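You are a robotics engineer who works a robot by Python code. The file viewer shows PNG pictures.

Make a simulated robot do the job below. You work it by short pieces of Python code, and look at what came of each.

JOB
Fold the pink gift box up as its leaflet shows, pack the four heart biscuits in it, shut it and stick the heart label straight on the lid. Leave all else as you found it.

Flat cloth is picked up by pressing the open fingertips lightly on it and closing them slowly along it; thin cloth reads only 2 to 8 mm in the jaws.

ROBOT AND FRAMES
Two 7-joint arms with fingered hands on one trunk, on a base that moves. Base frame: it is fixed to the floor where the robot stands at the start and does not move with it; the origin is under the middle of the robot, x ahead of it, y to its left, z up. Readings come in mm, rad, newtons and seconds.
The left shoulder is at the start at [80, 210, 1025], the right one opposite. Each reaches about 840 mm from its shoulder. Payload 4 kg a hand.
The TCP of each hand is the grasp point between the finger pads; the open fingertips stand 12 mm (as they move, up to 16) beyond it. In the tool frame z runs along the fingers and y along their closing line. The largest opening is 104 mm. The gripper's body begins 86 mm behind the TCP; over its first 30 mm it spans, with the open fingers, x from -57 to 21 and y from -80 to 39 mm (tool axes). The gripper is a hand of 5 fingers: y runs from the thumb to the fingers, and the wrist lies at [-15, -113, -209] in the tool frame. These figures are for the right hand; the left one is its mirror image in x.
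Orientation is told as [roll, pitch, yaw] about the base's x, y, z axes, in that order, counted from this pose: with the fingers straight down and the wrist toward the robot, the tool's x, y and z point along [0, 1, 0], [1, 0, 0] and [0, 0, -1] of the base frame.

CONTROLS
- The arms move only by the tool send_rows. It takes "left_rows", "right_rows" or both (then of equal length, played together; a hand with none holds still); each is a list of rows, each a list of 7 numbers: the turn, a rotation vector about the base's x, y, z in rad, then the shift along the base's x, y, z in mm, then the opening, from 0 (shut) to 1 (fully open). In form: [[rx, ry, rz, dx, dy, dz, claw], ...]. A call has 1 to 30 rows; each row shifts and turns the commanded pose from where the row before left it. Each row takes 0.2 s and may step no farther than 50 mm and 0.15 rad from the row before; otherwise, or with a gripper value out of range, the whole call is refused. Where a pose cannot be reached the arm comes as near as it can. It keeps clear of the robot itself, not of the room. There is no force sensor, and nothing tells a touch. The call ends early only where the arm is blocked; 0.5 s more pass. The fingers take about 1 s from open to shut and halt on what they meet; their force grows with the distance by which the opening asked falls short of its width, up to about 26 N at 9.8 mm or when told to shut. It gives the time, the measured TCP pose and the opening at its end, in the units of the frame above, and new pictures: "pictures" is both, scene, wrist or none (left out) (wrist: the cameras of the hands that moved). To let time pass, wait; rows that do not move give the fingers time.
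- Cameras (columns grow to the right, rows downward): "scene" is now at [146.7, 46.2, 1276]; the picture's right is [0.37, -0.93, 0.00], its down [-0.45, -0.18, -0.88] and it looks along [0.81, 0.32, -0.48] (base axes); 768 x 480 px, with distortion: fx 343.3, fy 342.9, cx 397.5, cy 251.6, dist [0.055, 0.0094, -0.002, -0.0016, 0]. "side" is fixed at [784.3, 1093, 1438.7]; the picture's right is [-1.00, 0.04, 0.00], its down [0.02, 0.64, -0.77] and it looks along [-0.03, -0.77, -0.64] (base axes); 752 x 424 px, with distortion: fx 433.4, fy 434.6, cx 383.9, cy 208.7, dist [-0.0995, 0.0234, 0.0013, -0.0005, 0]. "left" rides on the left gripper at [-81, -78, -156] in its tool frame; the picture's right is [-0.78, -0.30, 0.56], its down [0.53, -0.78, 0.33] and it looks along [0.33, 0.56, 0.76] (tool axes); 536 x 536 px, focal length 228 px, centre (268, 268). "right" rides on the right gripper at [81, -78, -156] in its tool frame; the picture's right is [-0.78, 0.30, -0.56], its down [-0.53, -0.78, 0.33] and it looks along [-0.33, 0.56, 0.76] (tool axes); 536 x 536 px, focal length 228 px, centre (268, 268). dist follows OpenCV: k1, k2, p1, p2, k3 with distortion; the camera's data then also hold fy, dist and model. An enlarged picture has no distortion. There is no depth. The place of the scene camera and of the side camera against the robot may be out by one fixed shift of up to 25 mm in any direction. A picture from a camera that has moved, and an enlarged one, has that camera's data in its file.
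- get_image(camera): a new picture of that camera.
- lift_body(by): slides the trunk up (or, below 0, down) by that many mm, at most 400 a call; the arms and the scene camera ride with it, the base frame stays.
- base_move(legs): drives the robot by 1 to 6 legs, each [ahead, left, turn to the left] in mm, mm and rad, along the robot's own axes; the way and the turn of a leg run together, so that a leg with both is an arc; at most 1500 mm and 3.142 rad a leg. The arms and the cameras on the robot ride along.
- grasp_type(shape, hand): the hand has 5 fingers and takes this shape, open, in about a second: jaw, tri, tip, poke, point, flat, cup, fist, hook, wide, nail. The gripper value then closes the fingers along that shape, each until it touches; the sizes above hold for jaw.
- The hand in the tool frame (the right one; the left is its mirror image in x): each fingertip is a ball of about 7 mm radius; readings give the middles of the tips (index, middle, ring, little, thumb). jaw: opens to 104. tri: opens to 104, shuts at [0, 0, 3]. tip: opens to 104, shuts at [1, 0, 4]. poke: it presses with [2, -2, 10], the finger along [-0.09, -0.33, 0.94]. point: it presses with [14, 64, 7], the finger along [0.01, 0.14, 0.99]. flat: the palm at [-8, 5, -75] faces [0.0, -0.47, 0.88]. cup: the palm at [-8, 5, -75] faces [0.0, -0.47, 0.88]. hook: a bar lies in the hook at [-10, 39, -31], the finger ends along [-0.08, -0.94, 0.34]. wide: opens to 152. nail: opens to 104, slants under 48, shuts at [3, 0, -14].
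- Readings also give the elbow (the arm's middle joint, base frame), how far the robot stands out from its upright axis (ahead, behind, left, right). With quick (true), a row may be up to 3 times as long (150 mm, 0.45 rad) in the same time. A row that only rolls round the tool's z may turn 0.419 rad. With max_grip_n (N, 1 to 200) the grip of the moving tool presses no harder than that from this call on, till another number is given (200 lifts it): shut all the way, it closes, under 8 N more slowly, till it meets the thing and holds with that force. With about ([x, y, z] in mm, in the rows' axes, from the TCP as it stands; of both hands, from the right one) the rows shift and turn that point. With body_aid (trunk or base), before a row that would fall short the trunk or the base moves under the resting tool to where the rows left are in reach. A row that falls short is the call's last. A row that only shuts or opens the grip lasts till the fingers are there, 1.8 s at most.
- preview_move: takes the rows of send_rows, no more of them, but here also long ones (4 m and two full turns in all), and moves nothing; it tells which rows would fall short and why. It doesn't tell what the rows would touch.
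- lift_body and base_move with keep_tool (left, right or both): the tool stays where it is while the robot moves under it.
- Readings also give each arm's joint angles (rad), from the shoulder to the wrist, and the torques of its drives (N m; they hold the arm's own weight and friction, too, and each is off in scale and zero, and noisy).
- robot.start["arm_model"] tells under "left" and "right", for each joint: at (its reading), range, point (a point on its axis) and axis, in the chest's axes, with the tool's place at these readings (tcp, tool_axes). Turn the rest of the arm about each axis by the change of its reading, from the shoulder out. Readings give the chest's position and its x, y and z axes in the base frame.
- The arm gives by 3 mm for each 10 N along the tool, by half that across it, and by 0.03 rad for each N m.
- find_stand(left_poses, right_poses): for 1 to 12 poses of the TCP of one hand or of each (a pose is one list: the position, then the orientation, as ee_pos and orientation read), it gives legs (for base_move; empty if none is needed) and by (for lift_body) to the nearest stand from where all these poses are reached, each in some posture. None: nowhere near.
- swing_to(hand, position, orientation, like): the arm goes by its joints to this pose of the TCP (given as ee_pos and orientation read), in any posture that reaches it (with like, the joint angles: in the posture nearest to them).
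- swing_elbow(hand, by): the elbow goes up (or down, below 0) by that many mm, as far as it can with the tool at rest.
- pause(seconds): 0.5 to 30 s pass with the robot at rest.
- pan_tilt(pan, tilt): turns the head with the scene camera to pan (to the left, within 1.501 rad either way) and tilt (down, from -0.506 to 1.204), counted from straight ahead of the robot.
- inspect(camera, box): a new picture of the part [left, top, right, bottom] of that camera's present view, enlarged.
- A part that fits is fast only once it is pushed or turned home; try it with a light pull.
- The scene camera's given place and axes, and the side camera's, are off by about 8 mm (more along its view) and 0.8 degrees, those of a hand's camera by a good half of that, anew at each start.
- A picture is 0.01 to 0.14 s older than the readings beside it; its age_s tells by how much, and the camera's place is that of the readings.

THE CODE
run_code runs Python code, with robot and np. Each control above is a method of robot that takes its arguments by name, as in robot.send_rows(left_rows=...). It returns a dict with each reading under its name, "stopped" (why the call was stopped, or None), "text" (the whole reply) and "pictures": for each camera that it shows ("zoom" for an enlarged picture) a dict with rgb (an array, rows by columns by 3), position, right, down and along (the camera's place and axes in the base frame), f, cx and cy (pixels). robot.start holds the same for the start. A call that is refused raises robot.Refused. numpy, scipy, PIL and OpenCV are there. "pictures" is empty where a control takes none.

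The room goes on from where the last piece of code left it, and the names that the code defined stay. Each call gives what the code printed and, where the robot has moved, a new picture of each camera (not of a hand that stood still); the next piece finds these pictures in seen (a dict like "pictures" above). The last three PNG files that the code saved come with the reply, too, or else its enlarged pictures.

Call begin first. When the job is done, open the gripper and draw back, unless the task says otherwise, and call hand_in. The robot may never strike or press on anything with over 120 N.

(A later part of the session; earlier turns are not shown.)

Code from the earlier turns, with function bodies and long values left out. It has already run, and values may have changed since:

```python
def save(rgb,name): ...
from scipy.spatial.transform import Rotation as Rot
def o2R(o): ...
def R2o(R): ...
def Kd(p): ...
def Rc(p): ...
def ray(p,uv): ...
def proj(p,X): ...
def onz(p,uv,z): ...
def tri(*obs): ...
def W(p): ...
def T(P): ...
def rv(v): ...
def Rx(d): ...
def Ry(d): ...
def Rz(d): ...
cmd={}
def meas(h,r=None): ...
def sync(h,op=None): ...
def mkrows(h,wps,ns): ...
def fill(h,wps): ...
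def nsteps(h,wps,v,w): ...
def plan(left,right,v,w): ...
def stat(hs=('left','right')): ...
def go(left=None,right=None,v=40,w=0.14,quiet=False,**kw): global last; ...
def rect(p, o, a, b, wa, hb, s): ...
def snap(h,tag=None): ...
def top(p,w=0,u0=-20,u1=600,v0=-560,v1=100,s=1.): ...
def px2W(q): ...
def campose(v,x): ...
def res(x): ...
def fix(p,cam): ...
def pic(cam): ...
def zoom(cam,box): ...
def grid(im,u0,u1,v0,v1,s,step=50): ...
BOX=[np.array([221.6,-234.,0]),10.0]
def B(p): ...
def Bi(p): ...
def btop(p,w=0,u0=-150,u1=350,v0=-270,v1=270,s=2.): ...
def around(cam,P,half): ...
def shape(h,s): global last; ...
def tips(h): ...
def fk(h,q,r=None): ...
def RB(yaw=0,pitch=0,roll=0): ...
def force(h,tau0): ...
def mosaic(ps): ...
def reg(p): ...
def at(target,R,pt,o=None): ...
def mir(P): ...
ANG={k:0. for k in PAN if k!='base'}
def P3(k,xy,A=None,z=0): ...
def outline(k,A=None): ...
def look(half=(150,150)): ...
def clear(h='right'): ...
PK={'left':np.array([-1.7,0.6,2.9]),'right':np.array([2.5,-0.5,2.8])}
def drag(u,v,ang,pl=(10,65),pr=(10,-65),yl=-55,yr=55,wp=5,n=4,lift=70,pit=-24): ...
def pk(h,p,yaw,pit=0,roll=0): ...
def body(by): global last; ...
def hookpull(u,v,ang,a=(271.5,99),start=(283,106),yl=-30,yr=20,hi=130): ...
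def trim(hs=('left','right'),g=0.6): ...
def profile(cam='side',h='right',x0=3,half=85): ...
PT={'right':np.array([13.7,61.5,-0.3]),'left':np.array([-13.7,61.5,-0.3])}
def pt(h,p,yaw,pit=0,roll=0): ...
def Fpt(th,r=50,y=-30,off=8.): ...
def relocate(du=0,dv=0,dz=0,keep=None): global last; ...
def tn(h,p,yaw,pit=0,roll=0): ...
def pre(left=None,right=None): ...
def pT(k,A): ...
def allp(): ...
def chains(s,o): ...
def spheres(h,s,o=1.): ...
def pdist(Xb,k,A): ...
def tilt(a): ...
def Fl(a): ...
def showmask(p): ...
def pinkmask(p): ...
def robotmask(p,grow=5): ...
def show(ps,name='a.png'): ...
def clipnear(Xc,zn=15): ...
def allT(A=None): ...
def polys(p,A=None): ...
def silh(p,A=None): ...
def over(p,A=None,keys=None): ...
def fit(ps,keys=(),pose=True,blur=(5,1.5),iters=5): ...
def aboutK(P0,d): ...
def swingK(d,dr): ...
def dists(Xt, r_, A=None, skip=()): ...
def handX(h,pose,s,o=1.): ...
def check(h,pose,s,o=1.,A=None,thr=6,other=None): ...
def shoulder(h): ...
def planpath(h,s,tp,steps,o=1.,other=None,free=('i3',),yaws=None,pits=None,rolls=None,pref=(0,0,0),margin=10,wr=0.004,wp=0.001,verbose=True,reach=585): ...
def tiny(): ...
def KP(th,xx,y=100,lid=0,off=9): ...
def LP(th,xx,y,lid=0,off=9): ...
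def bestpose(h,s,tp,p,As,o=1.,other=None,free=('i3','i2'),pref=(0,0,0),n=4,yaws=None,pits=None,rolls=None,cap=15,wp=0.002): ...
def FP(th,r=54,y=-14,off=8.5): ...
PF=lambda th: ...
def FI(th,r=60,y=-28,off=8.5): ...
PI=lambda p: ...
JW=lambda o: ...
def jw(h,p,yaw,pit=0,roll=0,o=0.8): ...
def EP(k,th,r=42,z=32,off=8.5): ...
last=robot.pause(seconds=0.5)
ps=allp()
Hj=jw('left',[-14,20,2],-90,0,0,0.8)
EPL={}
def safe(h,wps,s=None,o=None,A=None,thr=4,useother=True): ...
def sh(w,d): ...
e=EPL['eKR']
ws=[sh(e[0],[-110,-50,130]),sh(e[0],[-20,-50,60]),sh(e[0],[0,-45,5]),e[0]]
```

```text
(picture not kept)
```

```python
k='eKR'
steps=[({k:0},np.array(p_)) for p_ in ([20,-175,60],[40,-182,28],[65,-184,22],[86,-180,21],[84,-157,21])]+[({k:th},EP(k,th,50,20)) for th in (0,20,40,60,80,100,115,128)]
e=planpath('right','point',PT['right'],steps,other=(Hj[:2],'jaw',0.8),pref=(45,-10,10),yaws=np.arange(0,101,10),pits=np.arange(-40,41,10),rolls=np.arange(-30,51,10),margin=9)
ws=[sh(e[0],[-20,0,80])]+e[:5]
safe('right',ws); pre(right=ws+e[5:]); tiny()
```

```text
{'eKR': 0} [  20 -175   60] [ 40. -10.  10.] 
{'eKR': 0} [  40 -182   28] [ 40. -10.  10.] 
{'eKR': 0} [  65 -184   22] [ 40. -10.  10.] 
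{'eKR': 0} [  86 -180   21] [ 40. -10.  10.] 
{'eKR': 0} [  84 -157   21] [40.  0. 20.] 
{'eKR': 0} [  76. -155.   21.] [30. 10. 30.] i3-eKR:0 i2-eKR:4 t3-eKR:6
{'eKR': 20} [  59. -155.   22.] [30. 10. 30.] i3-eKR:0 i2-eKR:5
{'eKR': 40} [  42. -149.   22.] [30. 10. 40.] i3-eKR:0
{'eKR': 60} [  29. -137.   23.] [30.  0. 40.] i3-eKR:0
{'eKR': 80} [  20. -122.   23.] [ 30. -10.  30.] i3-eKR:0
{'eKR': 100} [  17. -105.   23.] [ 40. -20.  20.] i3-eKR:0
{'eKR': 115} [ 19. -92.  23.] [ 50. -30.  10.] i3-eKR:0
{'eKR': 128} [ 23. -81.  23.] [ 50. -30.  10.] i3-eKR:0
safe right []
['every row is in reach']
at 394 s; pictures: scene, side, t.png
```

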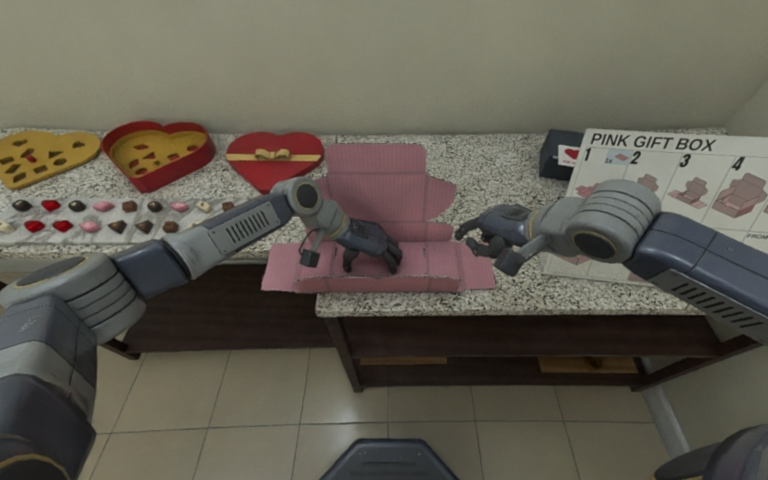

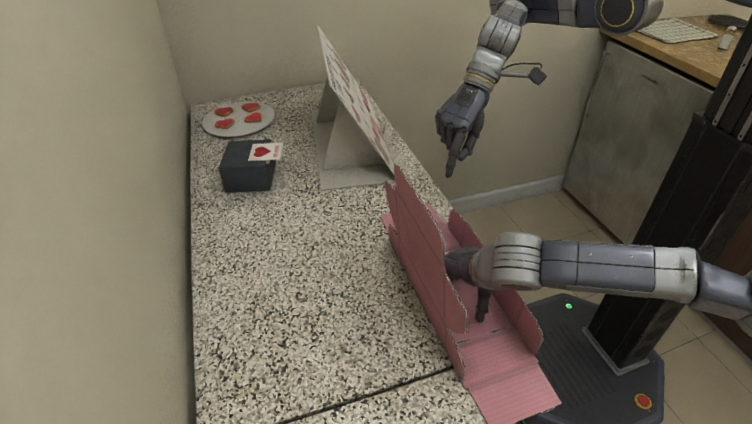

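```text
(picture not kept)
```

```python
go(right=ws[:2],v=25); trim(['right']); print(clear())
go(right=e[1:5],v=12); print(clear())
go(right=e[5:9],v=7,w=0.08); print(Bi(tips('right')[0]))
ANG.update(eKR=58); ps=allp(); fit(ps,['K','lid','eKR'],blur=(4,1.5),iters=3); show(ps)
```

```text
right pos [  80.1 -367.3   49.3] err [-0.4 -1.6  2.6] rot err [ 0.  -0.2  0. ] gap 0.0 q [1.2, 1.01, -1.69, 1.45, 1.64, -0.75, -0.65] elb [-274.9 -611.   271.8]
119
right pos [ 144.5 -348.9   14.3] err [ 1.6 -1.2 -1.7] rot err [ 0.1 -0.2  0. ] gap 0.0 q [0.74, 1.06, -1.52, 0.89, 1.86, -0.94, -0.72] elb [-168.4 -564.7  281. ]
68
right pos [  79.7 -319.2   12.6] err [ 1.6 -0.4 -1. ] rot err [ 0.  -0.4 -0.3] gap 96.0 q [0.95, 0.9, -1.54, 1.06, 1.92, -0.98, -0.55] elb [-230.5 -572.8  238.2]
[  29.3 -137.4   22.6]
BOX [  97.3 -142.7] 0.56 {'K': 94.5, 'lid': -3.7, 'eKR': 60.1} cost 659
at 403 s; pictures: scene, right, side, a.png
```

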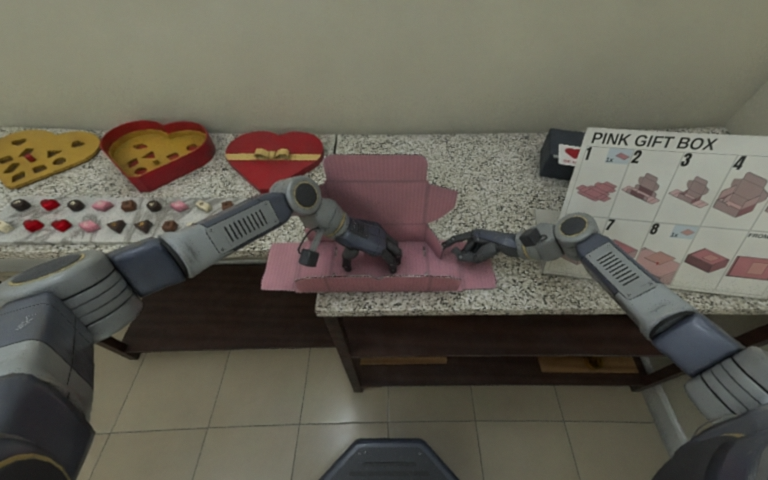

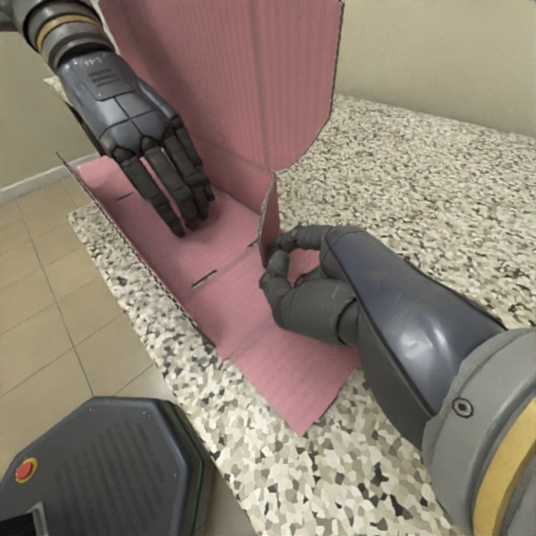

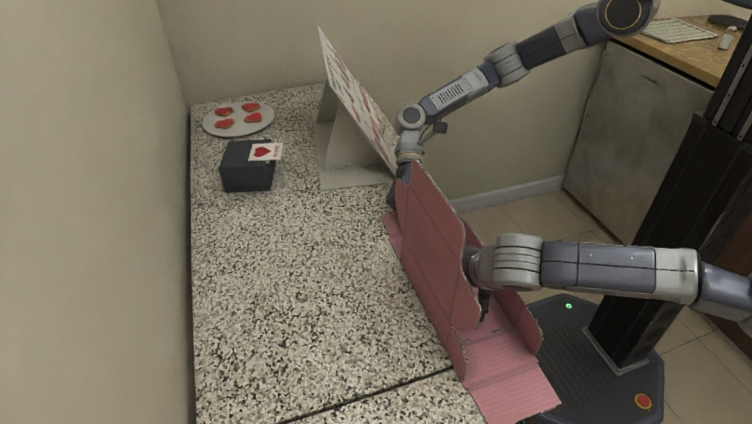

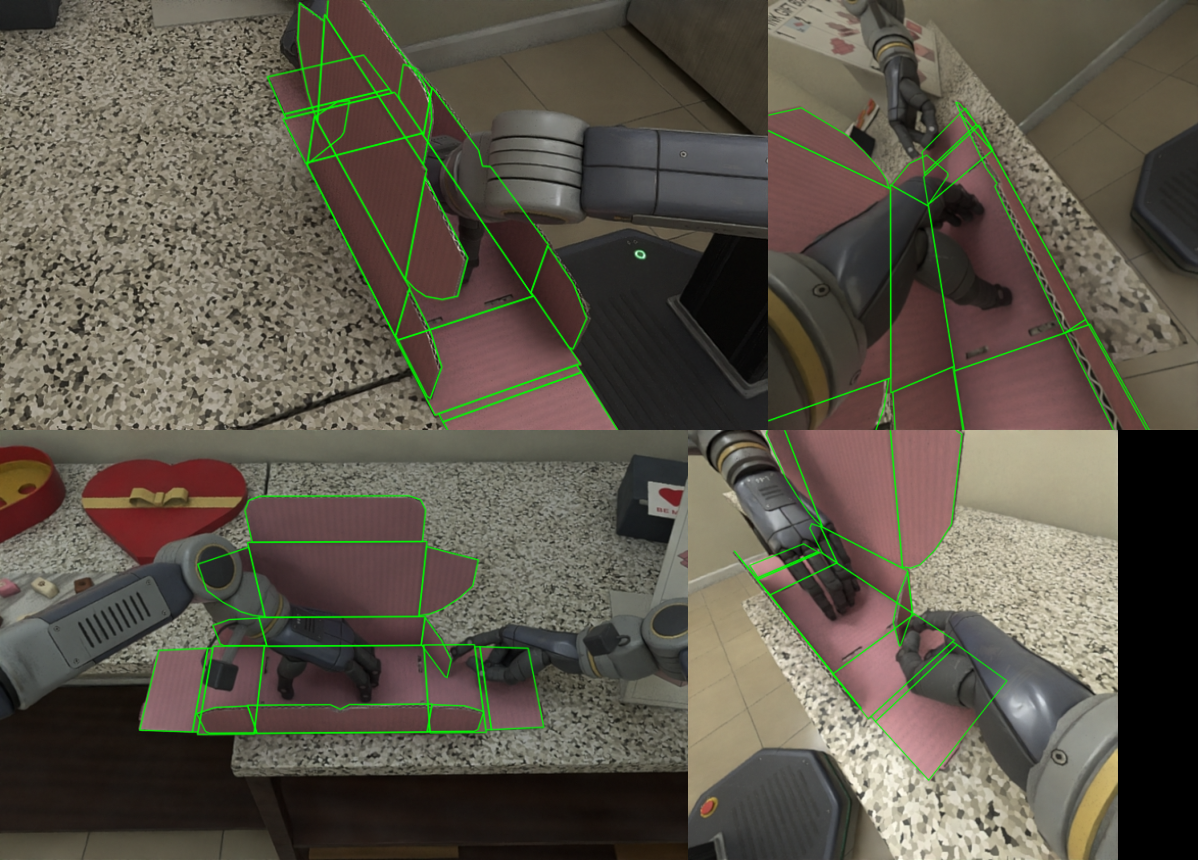

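```python
for i,dz in zip((9,10,11,12),(3,5,6,7)):
    go(right=[sh(e[i],[0,0,dz])],v=7,w=0.08,quiet=True); print(Bi(tips('right')[0]),Bi(e[i][0]+e[i][1]@PT['right']),last['right_fingertips'][0])
ANG.update(eKR=128,K=90); ps=allp(); fit(ps,['K','eKR'],blur=(4,1.5),iters=3); show(ps,'b.png')
go(right=[sh(e[i],[0,0,5]) for i in (11,10,9,8)],v=12,quiet=True)
ANG.update(eKR=85); ps=allp(); fit(ps,['K','lid','eKR'],blur=(4,1.5),iters=3); show(ps)
```

```text
[  20.6 -120.8   25.8] [  18.8 -121.1   22.9] [13.3, 63.5, 0.2]
[  17.4 -103.7   29.8] [  15.9 -103.7   23. ] [14.3, 62.9, -0.8]
[ 18.3 -89.6  29. ] [ 17.7 -90.6  23. ] [14.2, 62.0, 0.1]
[ 24.2 -81.3  29.9] [ 22.1 -80.   22.8] [13.4, 62.8, 0.0]
BOX [  97.5 -142.8] 0.62 {'K': 93.2, 'eKR': 128.2} cost 772
BOX [  97.4 -141.7] 0.59 {'K': 92.1, 'lid': -2.6, 'eKR': 87.5} cost 697
at 410 s; pictures: scene, right, side, b.png, a.png
```

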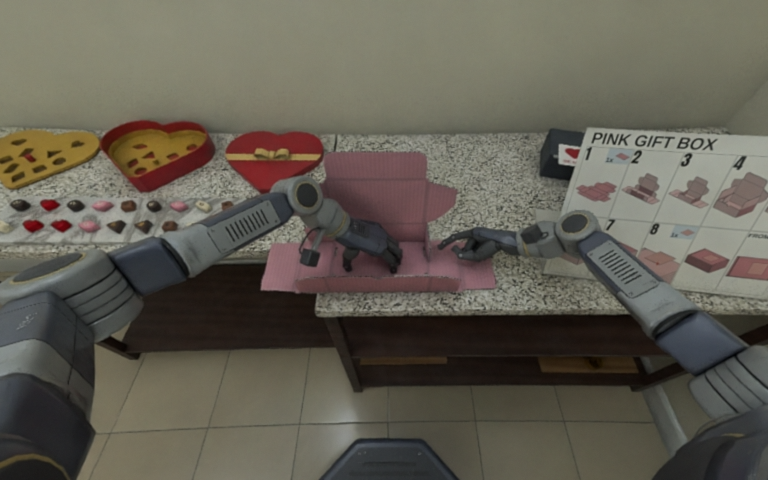

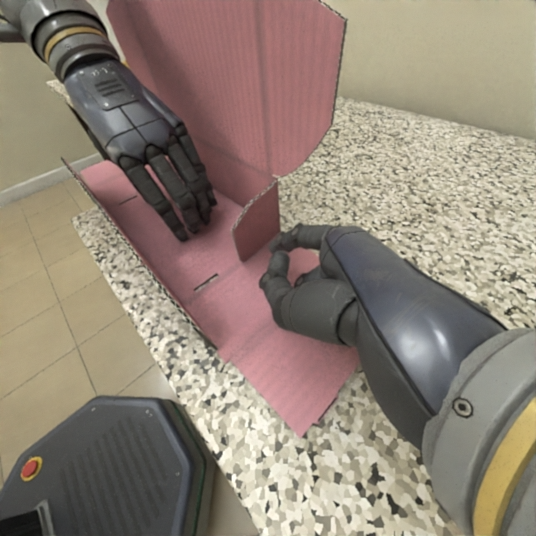

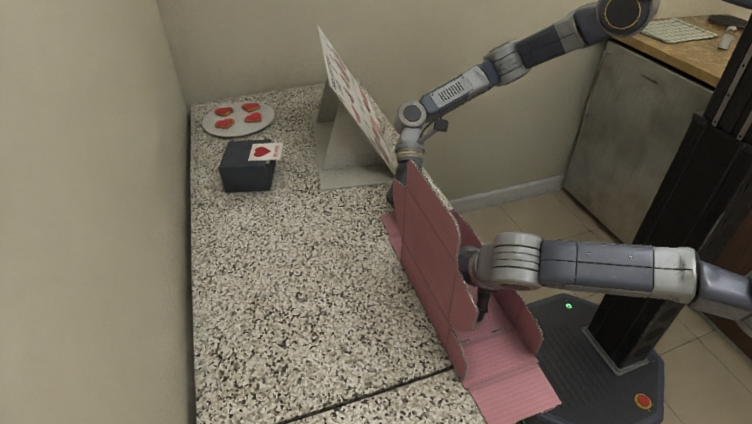

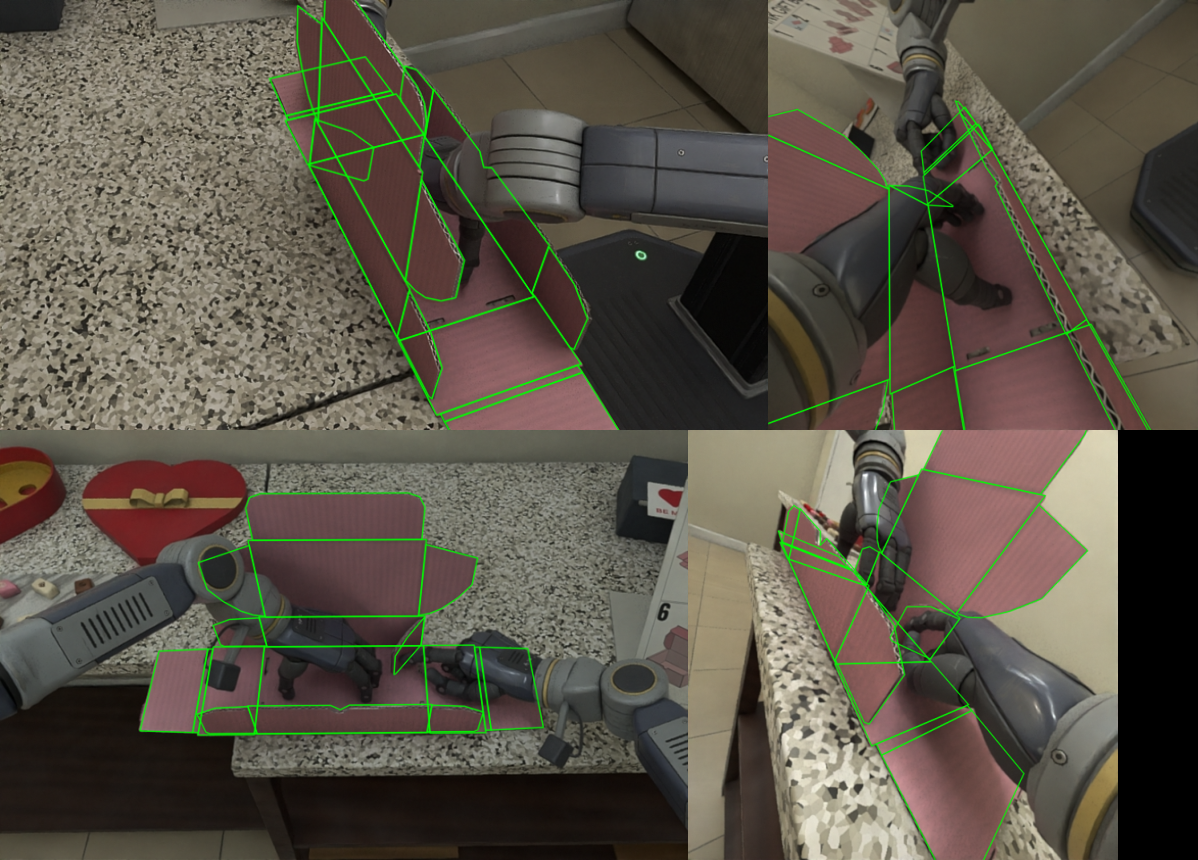

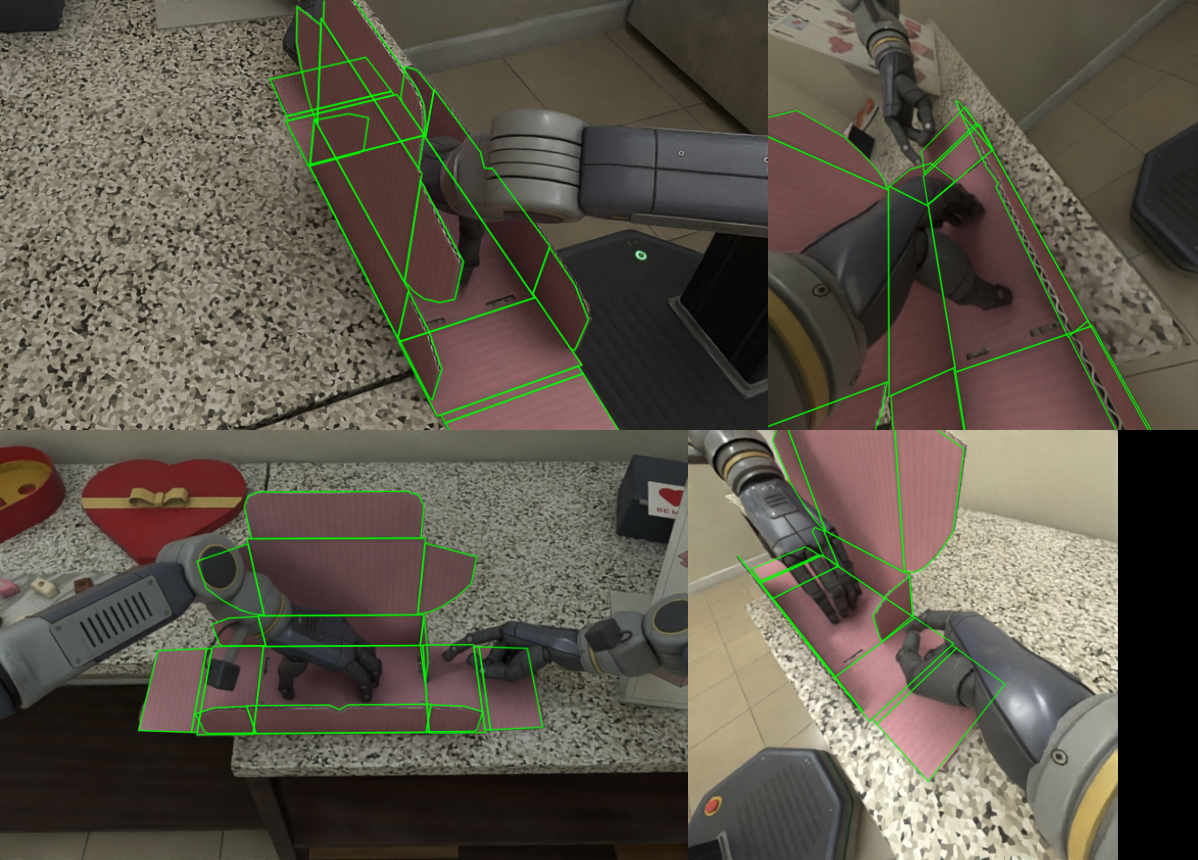

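```python
k='eFR'
steps=[({k:0},EP(k,0,50,20,30))]+[({k:th},EP(k,th,50,20+th/20)) for th in (0,20,40,60,80,100,115,128)]
e=planpath('right','point',PT['right'],steps,other=(Hj[:2],'jaw',0.8),pref=(60,-20,0),yaws=np.arange(10,101,10),pits=np.arange(-40,21,10),rolls=np.arange(-40,41,10),margin=8)
p,R=cmd['right'][:2]
ws=[sh((p,R),[-5,-25,0]),sh((p,R),[-50,-45,90]),sh(e[0],[-10,-20,90]),e[0]]
safe('right',ws); pre(right=ws+e[1:]); tiny()
```

```text
{'eFR': 0} [ -97. -155.   21.] [ 60. -30. -20.] 
{'eFR': 0} [ -75. -155.   21.] [ 60. -30. -20.] i3-eFR:0 i2-eFR:6
{'eFR': 20} [ -58. -155.   23.] [ 60. -30. -20.] i3-eFR:0
{'eFR': 40} [ -41. -149.   24.] [ 60. -30. -10.] i3-eFR:0
{'eFR': 60} [ -28. -137.   25.] [ 60. -30.   0.] i3-eFR:0
{'eFR': 80} [ -19. -122.   26.] [ 60. -30.  10.] i3-eFR:0
{'eFR': 100} [ -16. -105.   27.] [ 60. -30.  10.] i3-eFR:0
{'eFR': 115} [-18. -92.  28.] [ 60. -30.  20.] i3-eFR:0
{'eFR': 128} [-22. -81.  28.] [ 60. -30.  20.] i3-eFR:0
safe right []
['every row is in reach']
at 410 s; pictures: scene, side, t.png
```

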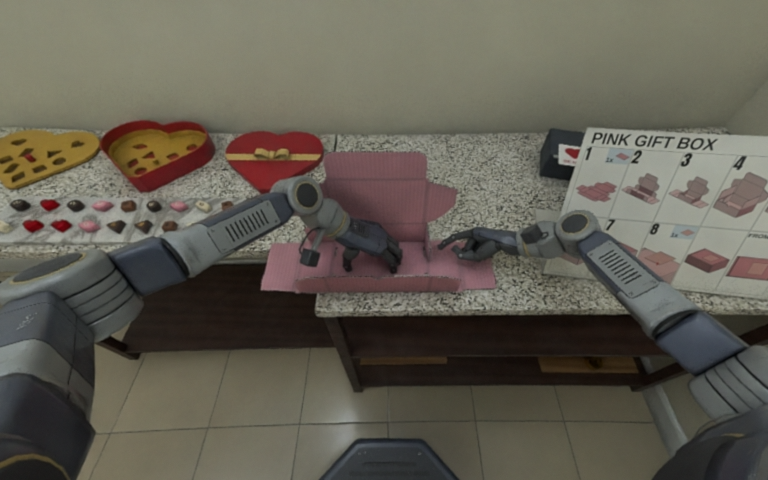

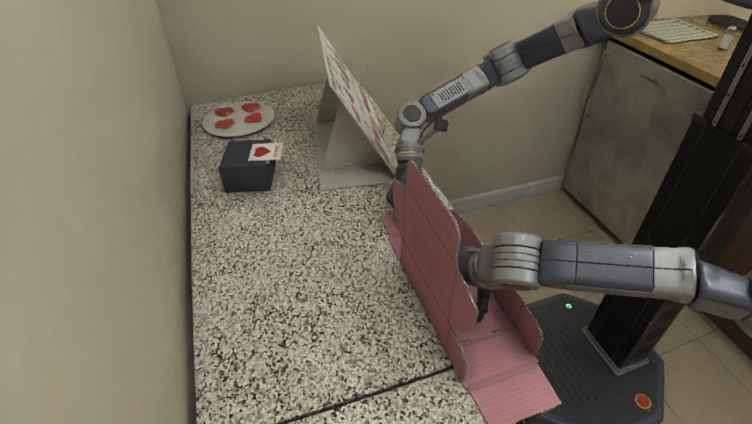

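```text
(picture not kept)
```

```python
go(right=ws,v=25,quiet=True); trim(['right'])
go(right=e[1:],v=7,w=0.08); print(Bi(tips('right')[0]),Bi(e[-1][0]+e[-1][1]@PT['right']))
last=robot.pause(seconds=3)
go(right=[e[7],e[6],e[5],e[4],sh(e[4],[0,-40,15])],v=12,quiet=True)
ANG.update(eFR=87); ps=allp(); fit(ps,['F','K','eFR'],blur=(4,1.5),iters=3); show(ps)
```

```text
right pos [  61.9 -274.9   -6.3] err [-0.3 -1.5  0.4] rot err [0.5 0.3 0.1] gap 0.0 q [0.89, 0.83, -1.63, 0.92, 2.38, -1.06, -1.59] elb [-224.4 -555.6  225.4]
[-21.9 -81.8  29.2] [-22.2 -80.9  28.4]
BOX [  97.2 -141.1] 0.45 {'F': 89.5, 'K': 92.0, 'eFR': 146.2} cost 741
at 426 s; pictures: scene, right, side, a.png
```

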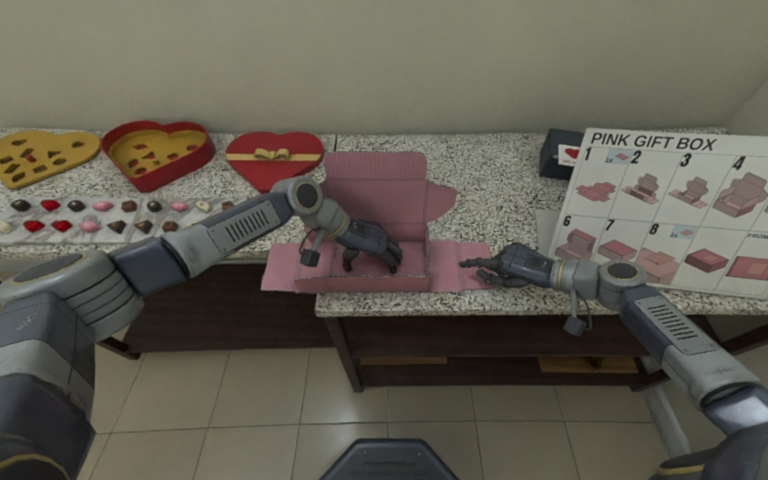

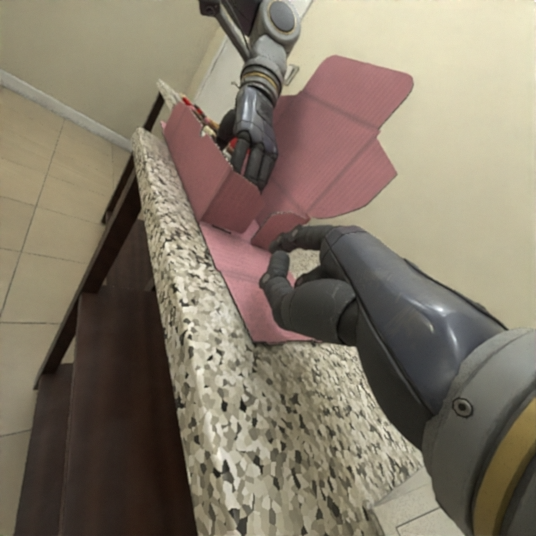

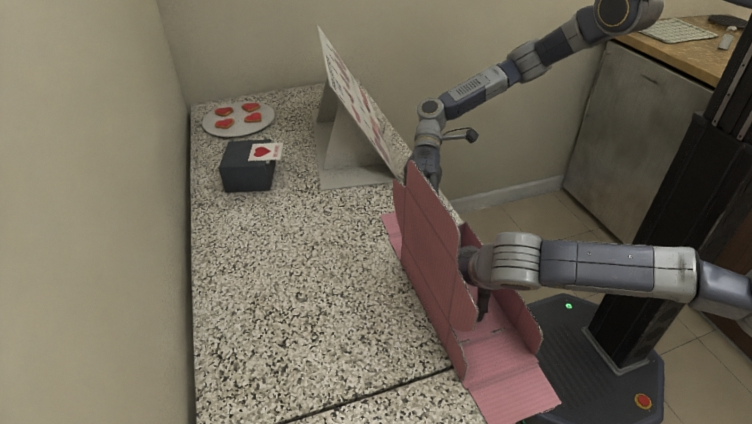

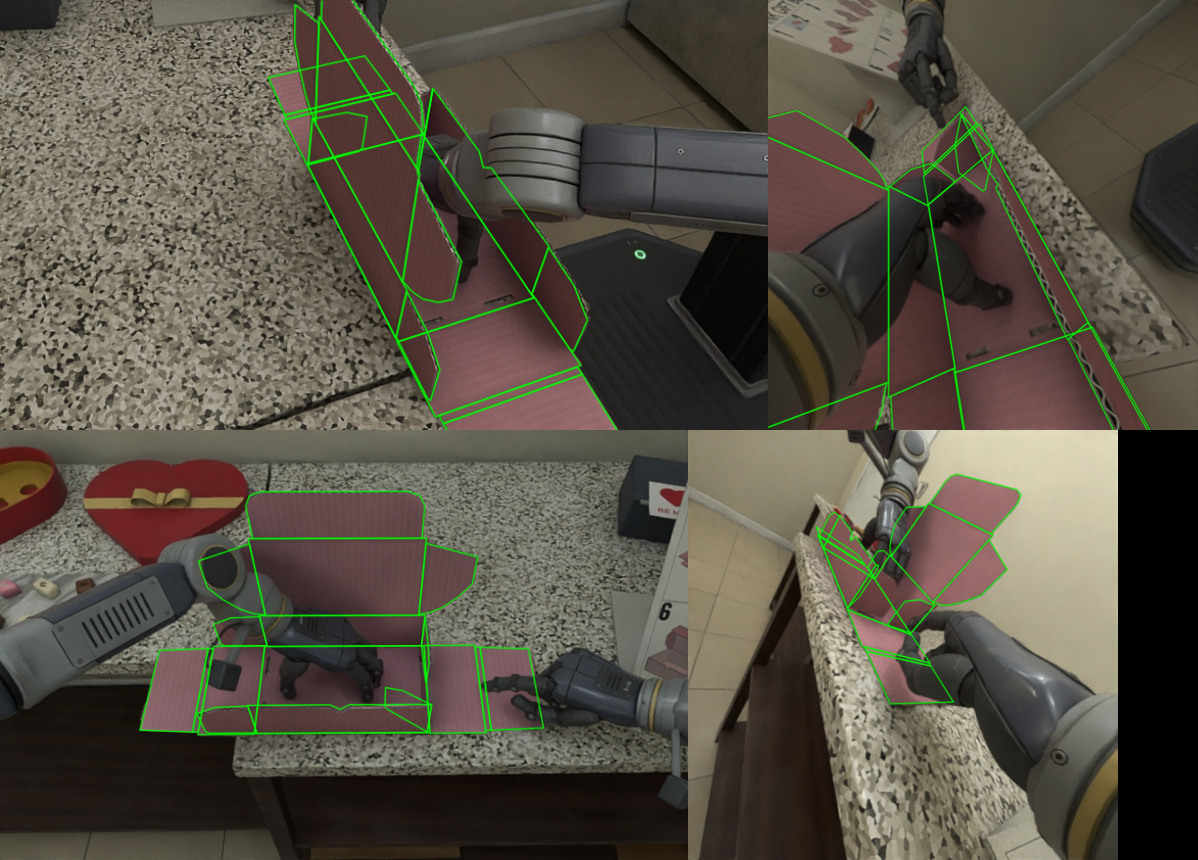

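```python
ANG.update(eFR=87)
ws=[sh(cmd['right'],[-10,-10,120])]; safe('right',ws); go(right=ws,quiet=True)
go(left=[sh(cmd['left'],[0,0,20])],v=10,quiet=True)
ws=[sh(cmd['left'],[-10,0,90]),pt('left',[-40,190,150],-50,0)]; safe('left',ws); go(left=ws,quiet=True); trim()
shape('left','point'); shape('right','jaw')
ps=allp(); fit(ps,['F','K','lid'],blur=(4,1.5),iters=3)
z=around('scene',B([0,-90,30]),55); save(np.hstack([z['rgb'],over(z,keys=['eFR','eKR','base'])]),'a.png')
```

```text
safe right []
safe left []
BOX [  96.6 -141.7] 0.49 {'F': 90.0, 'K': 90.7, 'lid': -0.9} cost 190
at 437 s; pictures: scene, right, left, side, a.png
```

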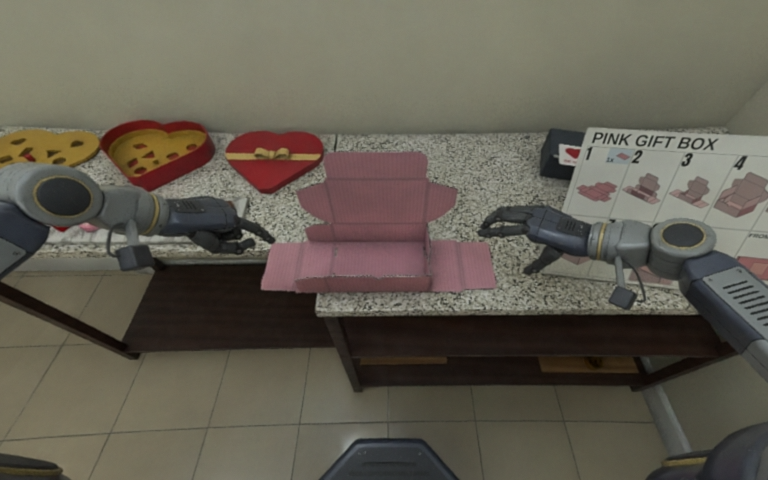

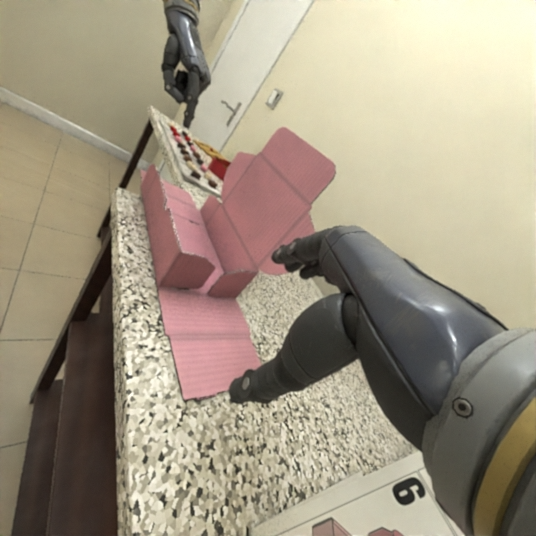

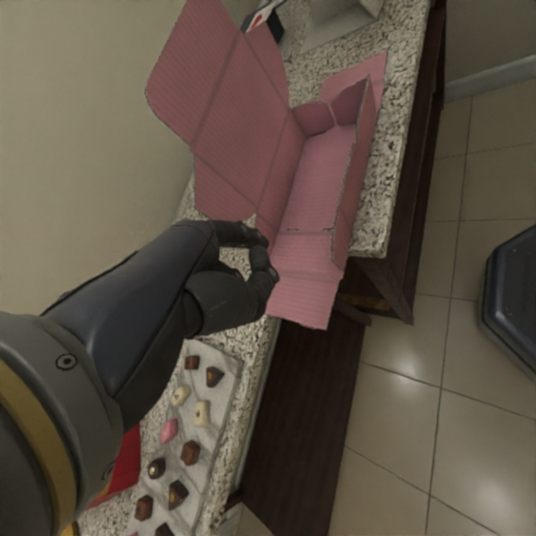

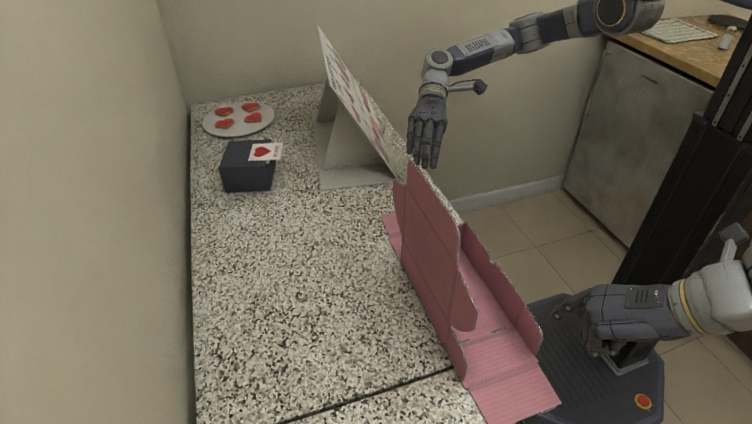

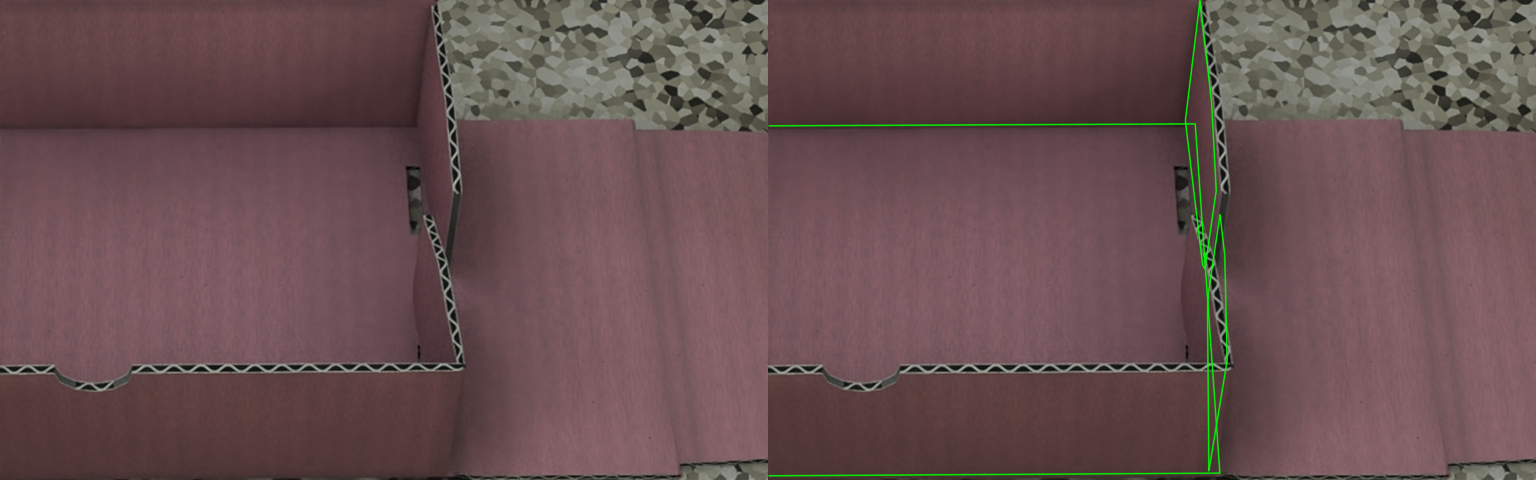

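```python
ANG.update(eFR=95,eKR=85)
Hj=jw('right',[-16,-18,2],88,0,0,0.8)
ws=[jw('right',[-18,-40,120],80,0,0,0.8),jw('right',[-16,-18,100],88,0,0,0.8),jw('right',[-16,-18,25],88,0,0,0.8)]
safe('right',ws); pre(right=ws+[Hj])
go(right=ws,quiet=True); trim(['right']); go(right=[Hj],v=8)
k='eKL'
steps=[({k:0},np.array(p_)) for p_ in ([20,178,60],[40,182,28],[65,184,22],[86,180,21],[84,157,21])]+[({k:th},EP(k,th,50,20+th/20)) for th in (0,20,40,60,80,100,115,128)]
e=planpath('left','point',PT['left'],steps,other=(Hj[:2],'jaw',0.8),pref=(-45,-10,-10),yaws=-np.arange(0,101,10),pits=np.arange(-40,41,10),rolls=-np.arange(-30,51,10),margin=9)
ws=[sh(e[0],[-20,0,80])]+e[:5]
safe('left',ws); pre(left=ws+e[5:]); tiny()
```

```text
safe right []
['every row is in reach']
right pos [  80.  -158.    13.2] err [-0.7  1.8  8.2] rot err [ 0.6 -0.  -0.1] gap 82.3 q [0.36, 1.23, -1.84, 1.08, 2.02, -0.77, -1.12] elb [ -89.6 -489.5  334.6]
{'eKL': 0} [ 20 178  60] [-40. -10. -20.] 
{'eKL': 0} [ 40 182  28] [-40. -10. -20.] 
{'eKL': 0} [ 65 184  22] [-40. -10. -20.] 
{'eKL': 0} [ 86 180  21] [-40. -10. -20.] 
{'eKL': 0} [ 84 157  21] [-40.   0. -30.] 
{'eKL': 0} [ 75. 155.  21.] [-40.  10. -40.] i3-eKL:0
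{'eKL': 20} [ 58. 155.  22.] [-40.  10. -40.] i3-eKL:0
{'eKL': 40} [ 41. 149.  23.] [-40.   0. -40.] i3-eKL:0
{'eKL': 60} [ 28. 137.  24.] [-40. -10. -30.] i3-eKL:0
{'eKL': 80} [ 19. 122.  25.] [-40. -20. -30.] i3-eKL:0
{'eKL': 100} [ 16. 105.  26.] [-40. -20. -30.] i3-eKL:0
{'eKL': 115} [18. 92. 27.] [-40. -30. -20.] i3-eKL:0
{'eKL': 128} [22. 81. 27.] [-40. -30. -20.] i3-eKL:0
safe left []
['every row is in reach']
at 443 s; pictures: scene, right, side, t.png
```

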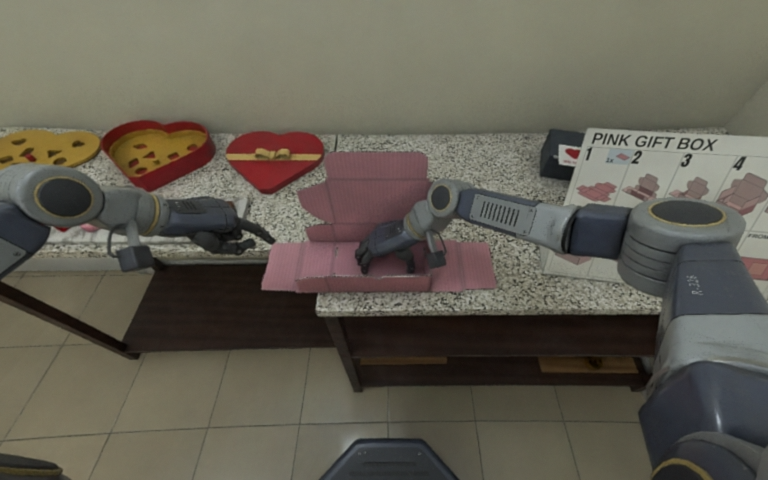

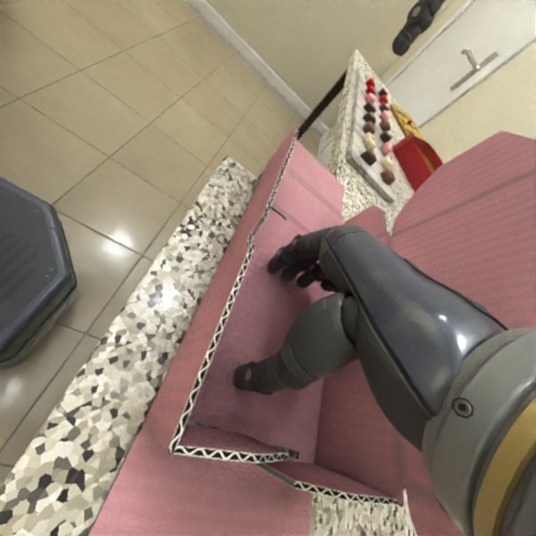

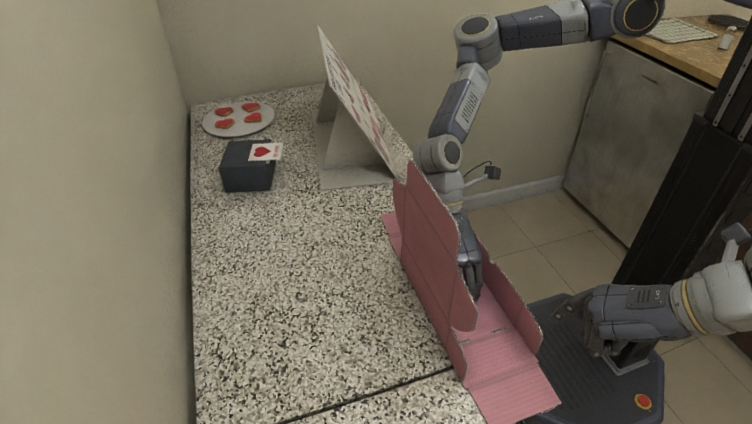

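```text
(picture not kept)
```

```python
go(left=ws[:2],v=25,quiet=True); trim(['left'])
go(left=e[1:5],v=12,quiet=True)
go(left=e[5:],v=7,w=0.08); print(Bi(tips('left')[0]),Bi(e[-1][0]+e[-1][1]@PT['left']))
last=robot.pause(seconds=2)
go(left=[e[i] for i in (11,10,9,8)],v=12,quiet=True)
ANG.update(eKL=88); fit(look((190,200)),['K'],blur=(3,1.5),iters=3)
k='eFL'
steps=[({k:0},EP(k,0,50,20,30))]+[({k:th},EP(k,th,50,20+th/20)) for th in (0,20,40,60,80,100,115,126)]
e=planpath('left','point',PT['left'],steps,other=(Hj[:2],'jaw',0.8),pref=(-60,-20,0),yaws=-np.arange(10,101,10),pits=np.arange(-40,21,10),rolls=np.arange(-40,41,10),margin=8)
p,R=cmd['left'][:2]
ws=[sh((p,R),[-5,25,0]),sh((p,R),[-50,45,90]),sh(e[0],[-10,20,90]),e[0]]
safe('left',ws); pre(left=ws+e[1:]); tiny()
```

```text
left pos [ 87.5 -19.4  -6.2] err [ 0.6 -1.   1.6] rot err [-0.2 -0.3 -0. ] gap 0.0 q [1.14, 0.56, -1.42, 1.14, 1.91, -0.87, -1.33] elb [-302.6  199.   169. ]
[22.2 79.1 29.1] [22.1 80.9 27.3]
BOX [  96.4 -142.9] 0.4 {'K': 89.2} cost 199
{'eFL': 0} [-96. 155.  21.] [-60. -30.  20.] 
{'eFL': 0} [-75. 155.  21.] [-60. -30.  20.] i3-eFL:0
{'eFL': 20} [-57. 155.  22.] [-60. -30.  20.] i3-eFL:0
{'eFL': 40} [-41. 149.  23.] [-60. -30.  10.] i3-eFL:0
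{'eFL': 60} [-27. 137.  24.] [-60. -30.   0.] i3-eFL:0
{'eFL': 80} [-19. 122.  25.] [-60. -30. -10.] i3-eFL:0
{'eFL': 100} [-16. 105.  26.] [-60. -30. -20.] i3-eFL:0
{'eFL': 115} [-18.  92.  27.] [-60. -30. -20.] i3-eFL:0
{'eFL': 126} [-21.  82.  28.] [-60. -30. -20.] i3-eFL:0
safe left []
['every row is in reach']
at 458 s; pictures: scene, left, side, t.png
```

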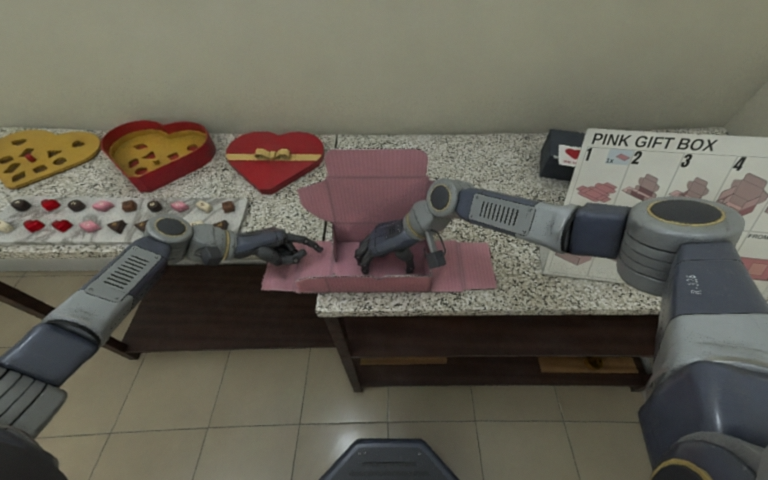

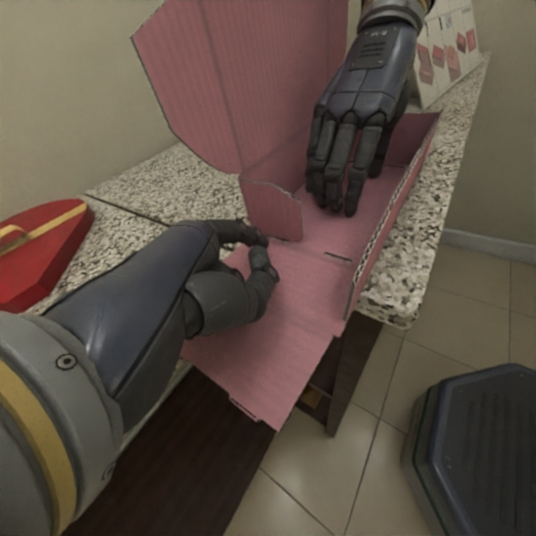

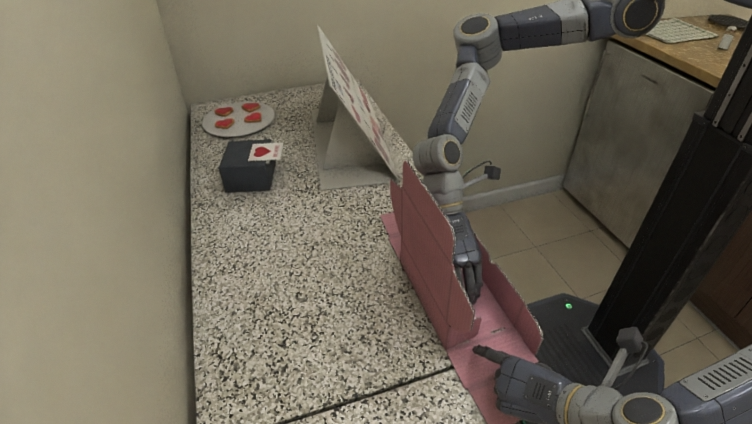

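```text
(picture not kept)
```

```python
go(left=ws,v=25,quiet=True); trim(['left'])
go(left=e[1:],v=7,w=0.08); print(Bi(tips('left')[0]),Bi(e[-1][0]+e[-1][1]@PT['left']))
last=robot.pause(seconds=1.5)
go(left=[e[7],e[6],e[5],e[4],sh(e[4],[0,50,25]),pt('left',[-30,230,110],-55,0)],v=15,quiet=True)
ANG.update(eFL=90,eKL=90); ps=allp(); fit(ps,['F','K'],blur=(4,1.5),iters=3)
z=around('scene',B([0,90,30]),55); save(np.hstack([z['rgb'],over(z,keys=['eFL','eKL','base'])]),'a.png')
```

```text
left pos [ 60.8 -11.1  -8.5] err [ 0.7 -0.8 -1.1] rot err [-0.  -0.4  0.1] gap 0.0 q [0.96, 0.85, -1.66, 0.9, 2.4, -1.1, -1.63] elb [-231.9  248.5  227.2]
[-18.7  80.3  27. ] [-21.1  82.5  27.7]
BOX [  97.1 -142.6] 0.55 {'F': 91.2, 'K': 89.3} cost 540
at 472 s; pictures: scene, left, side, a.png
```

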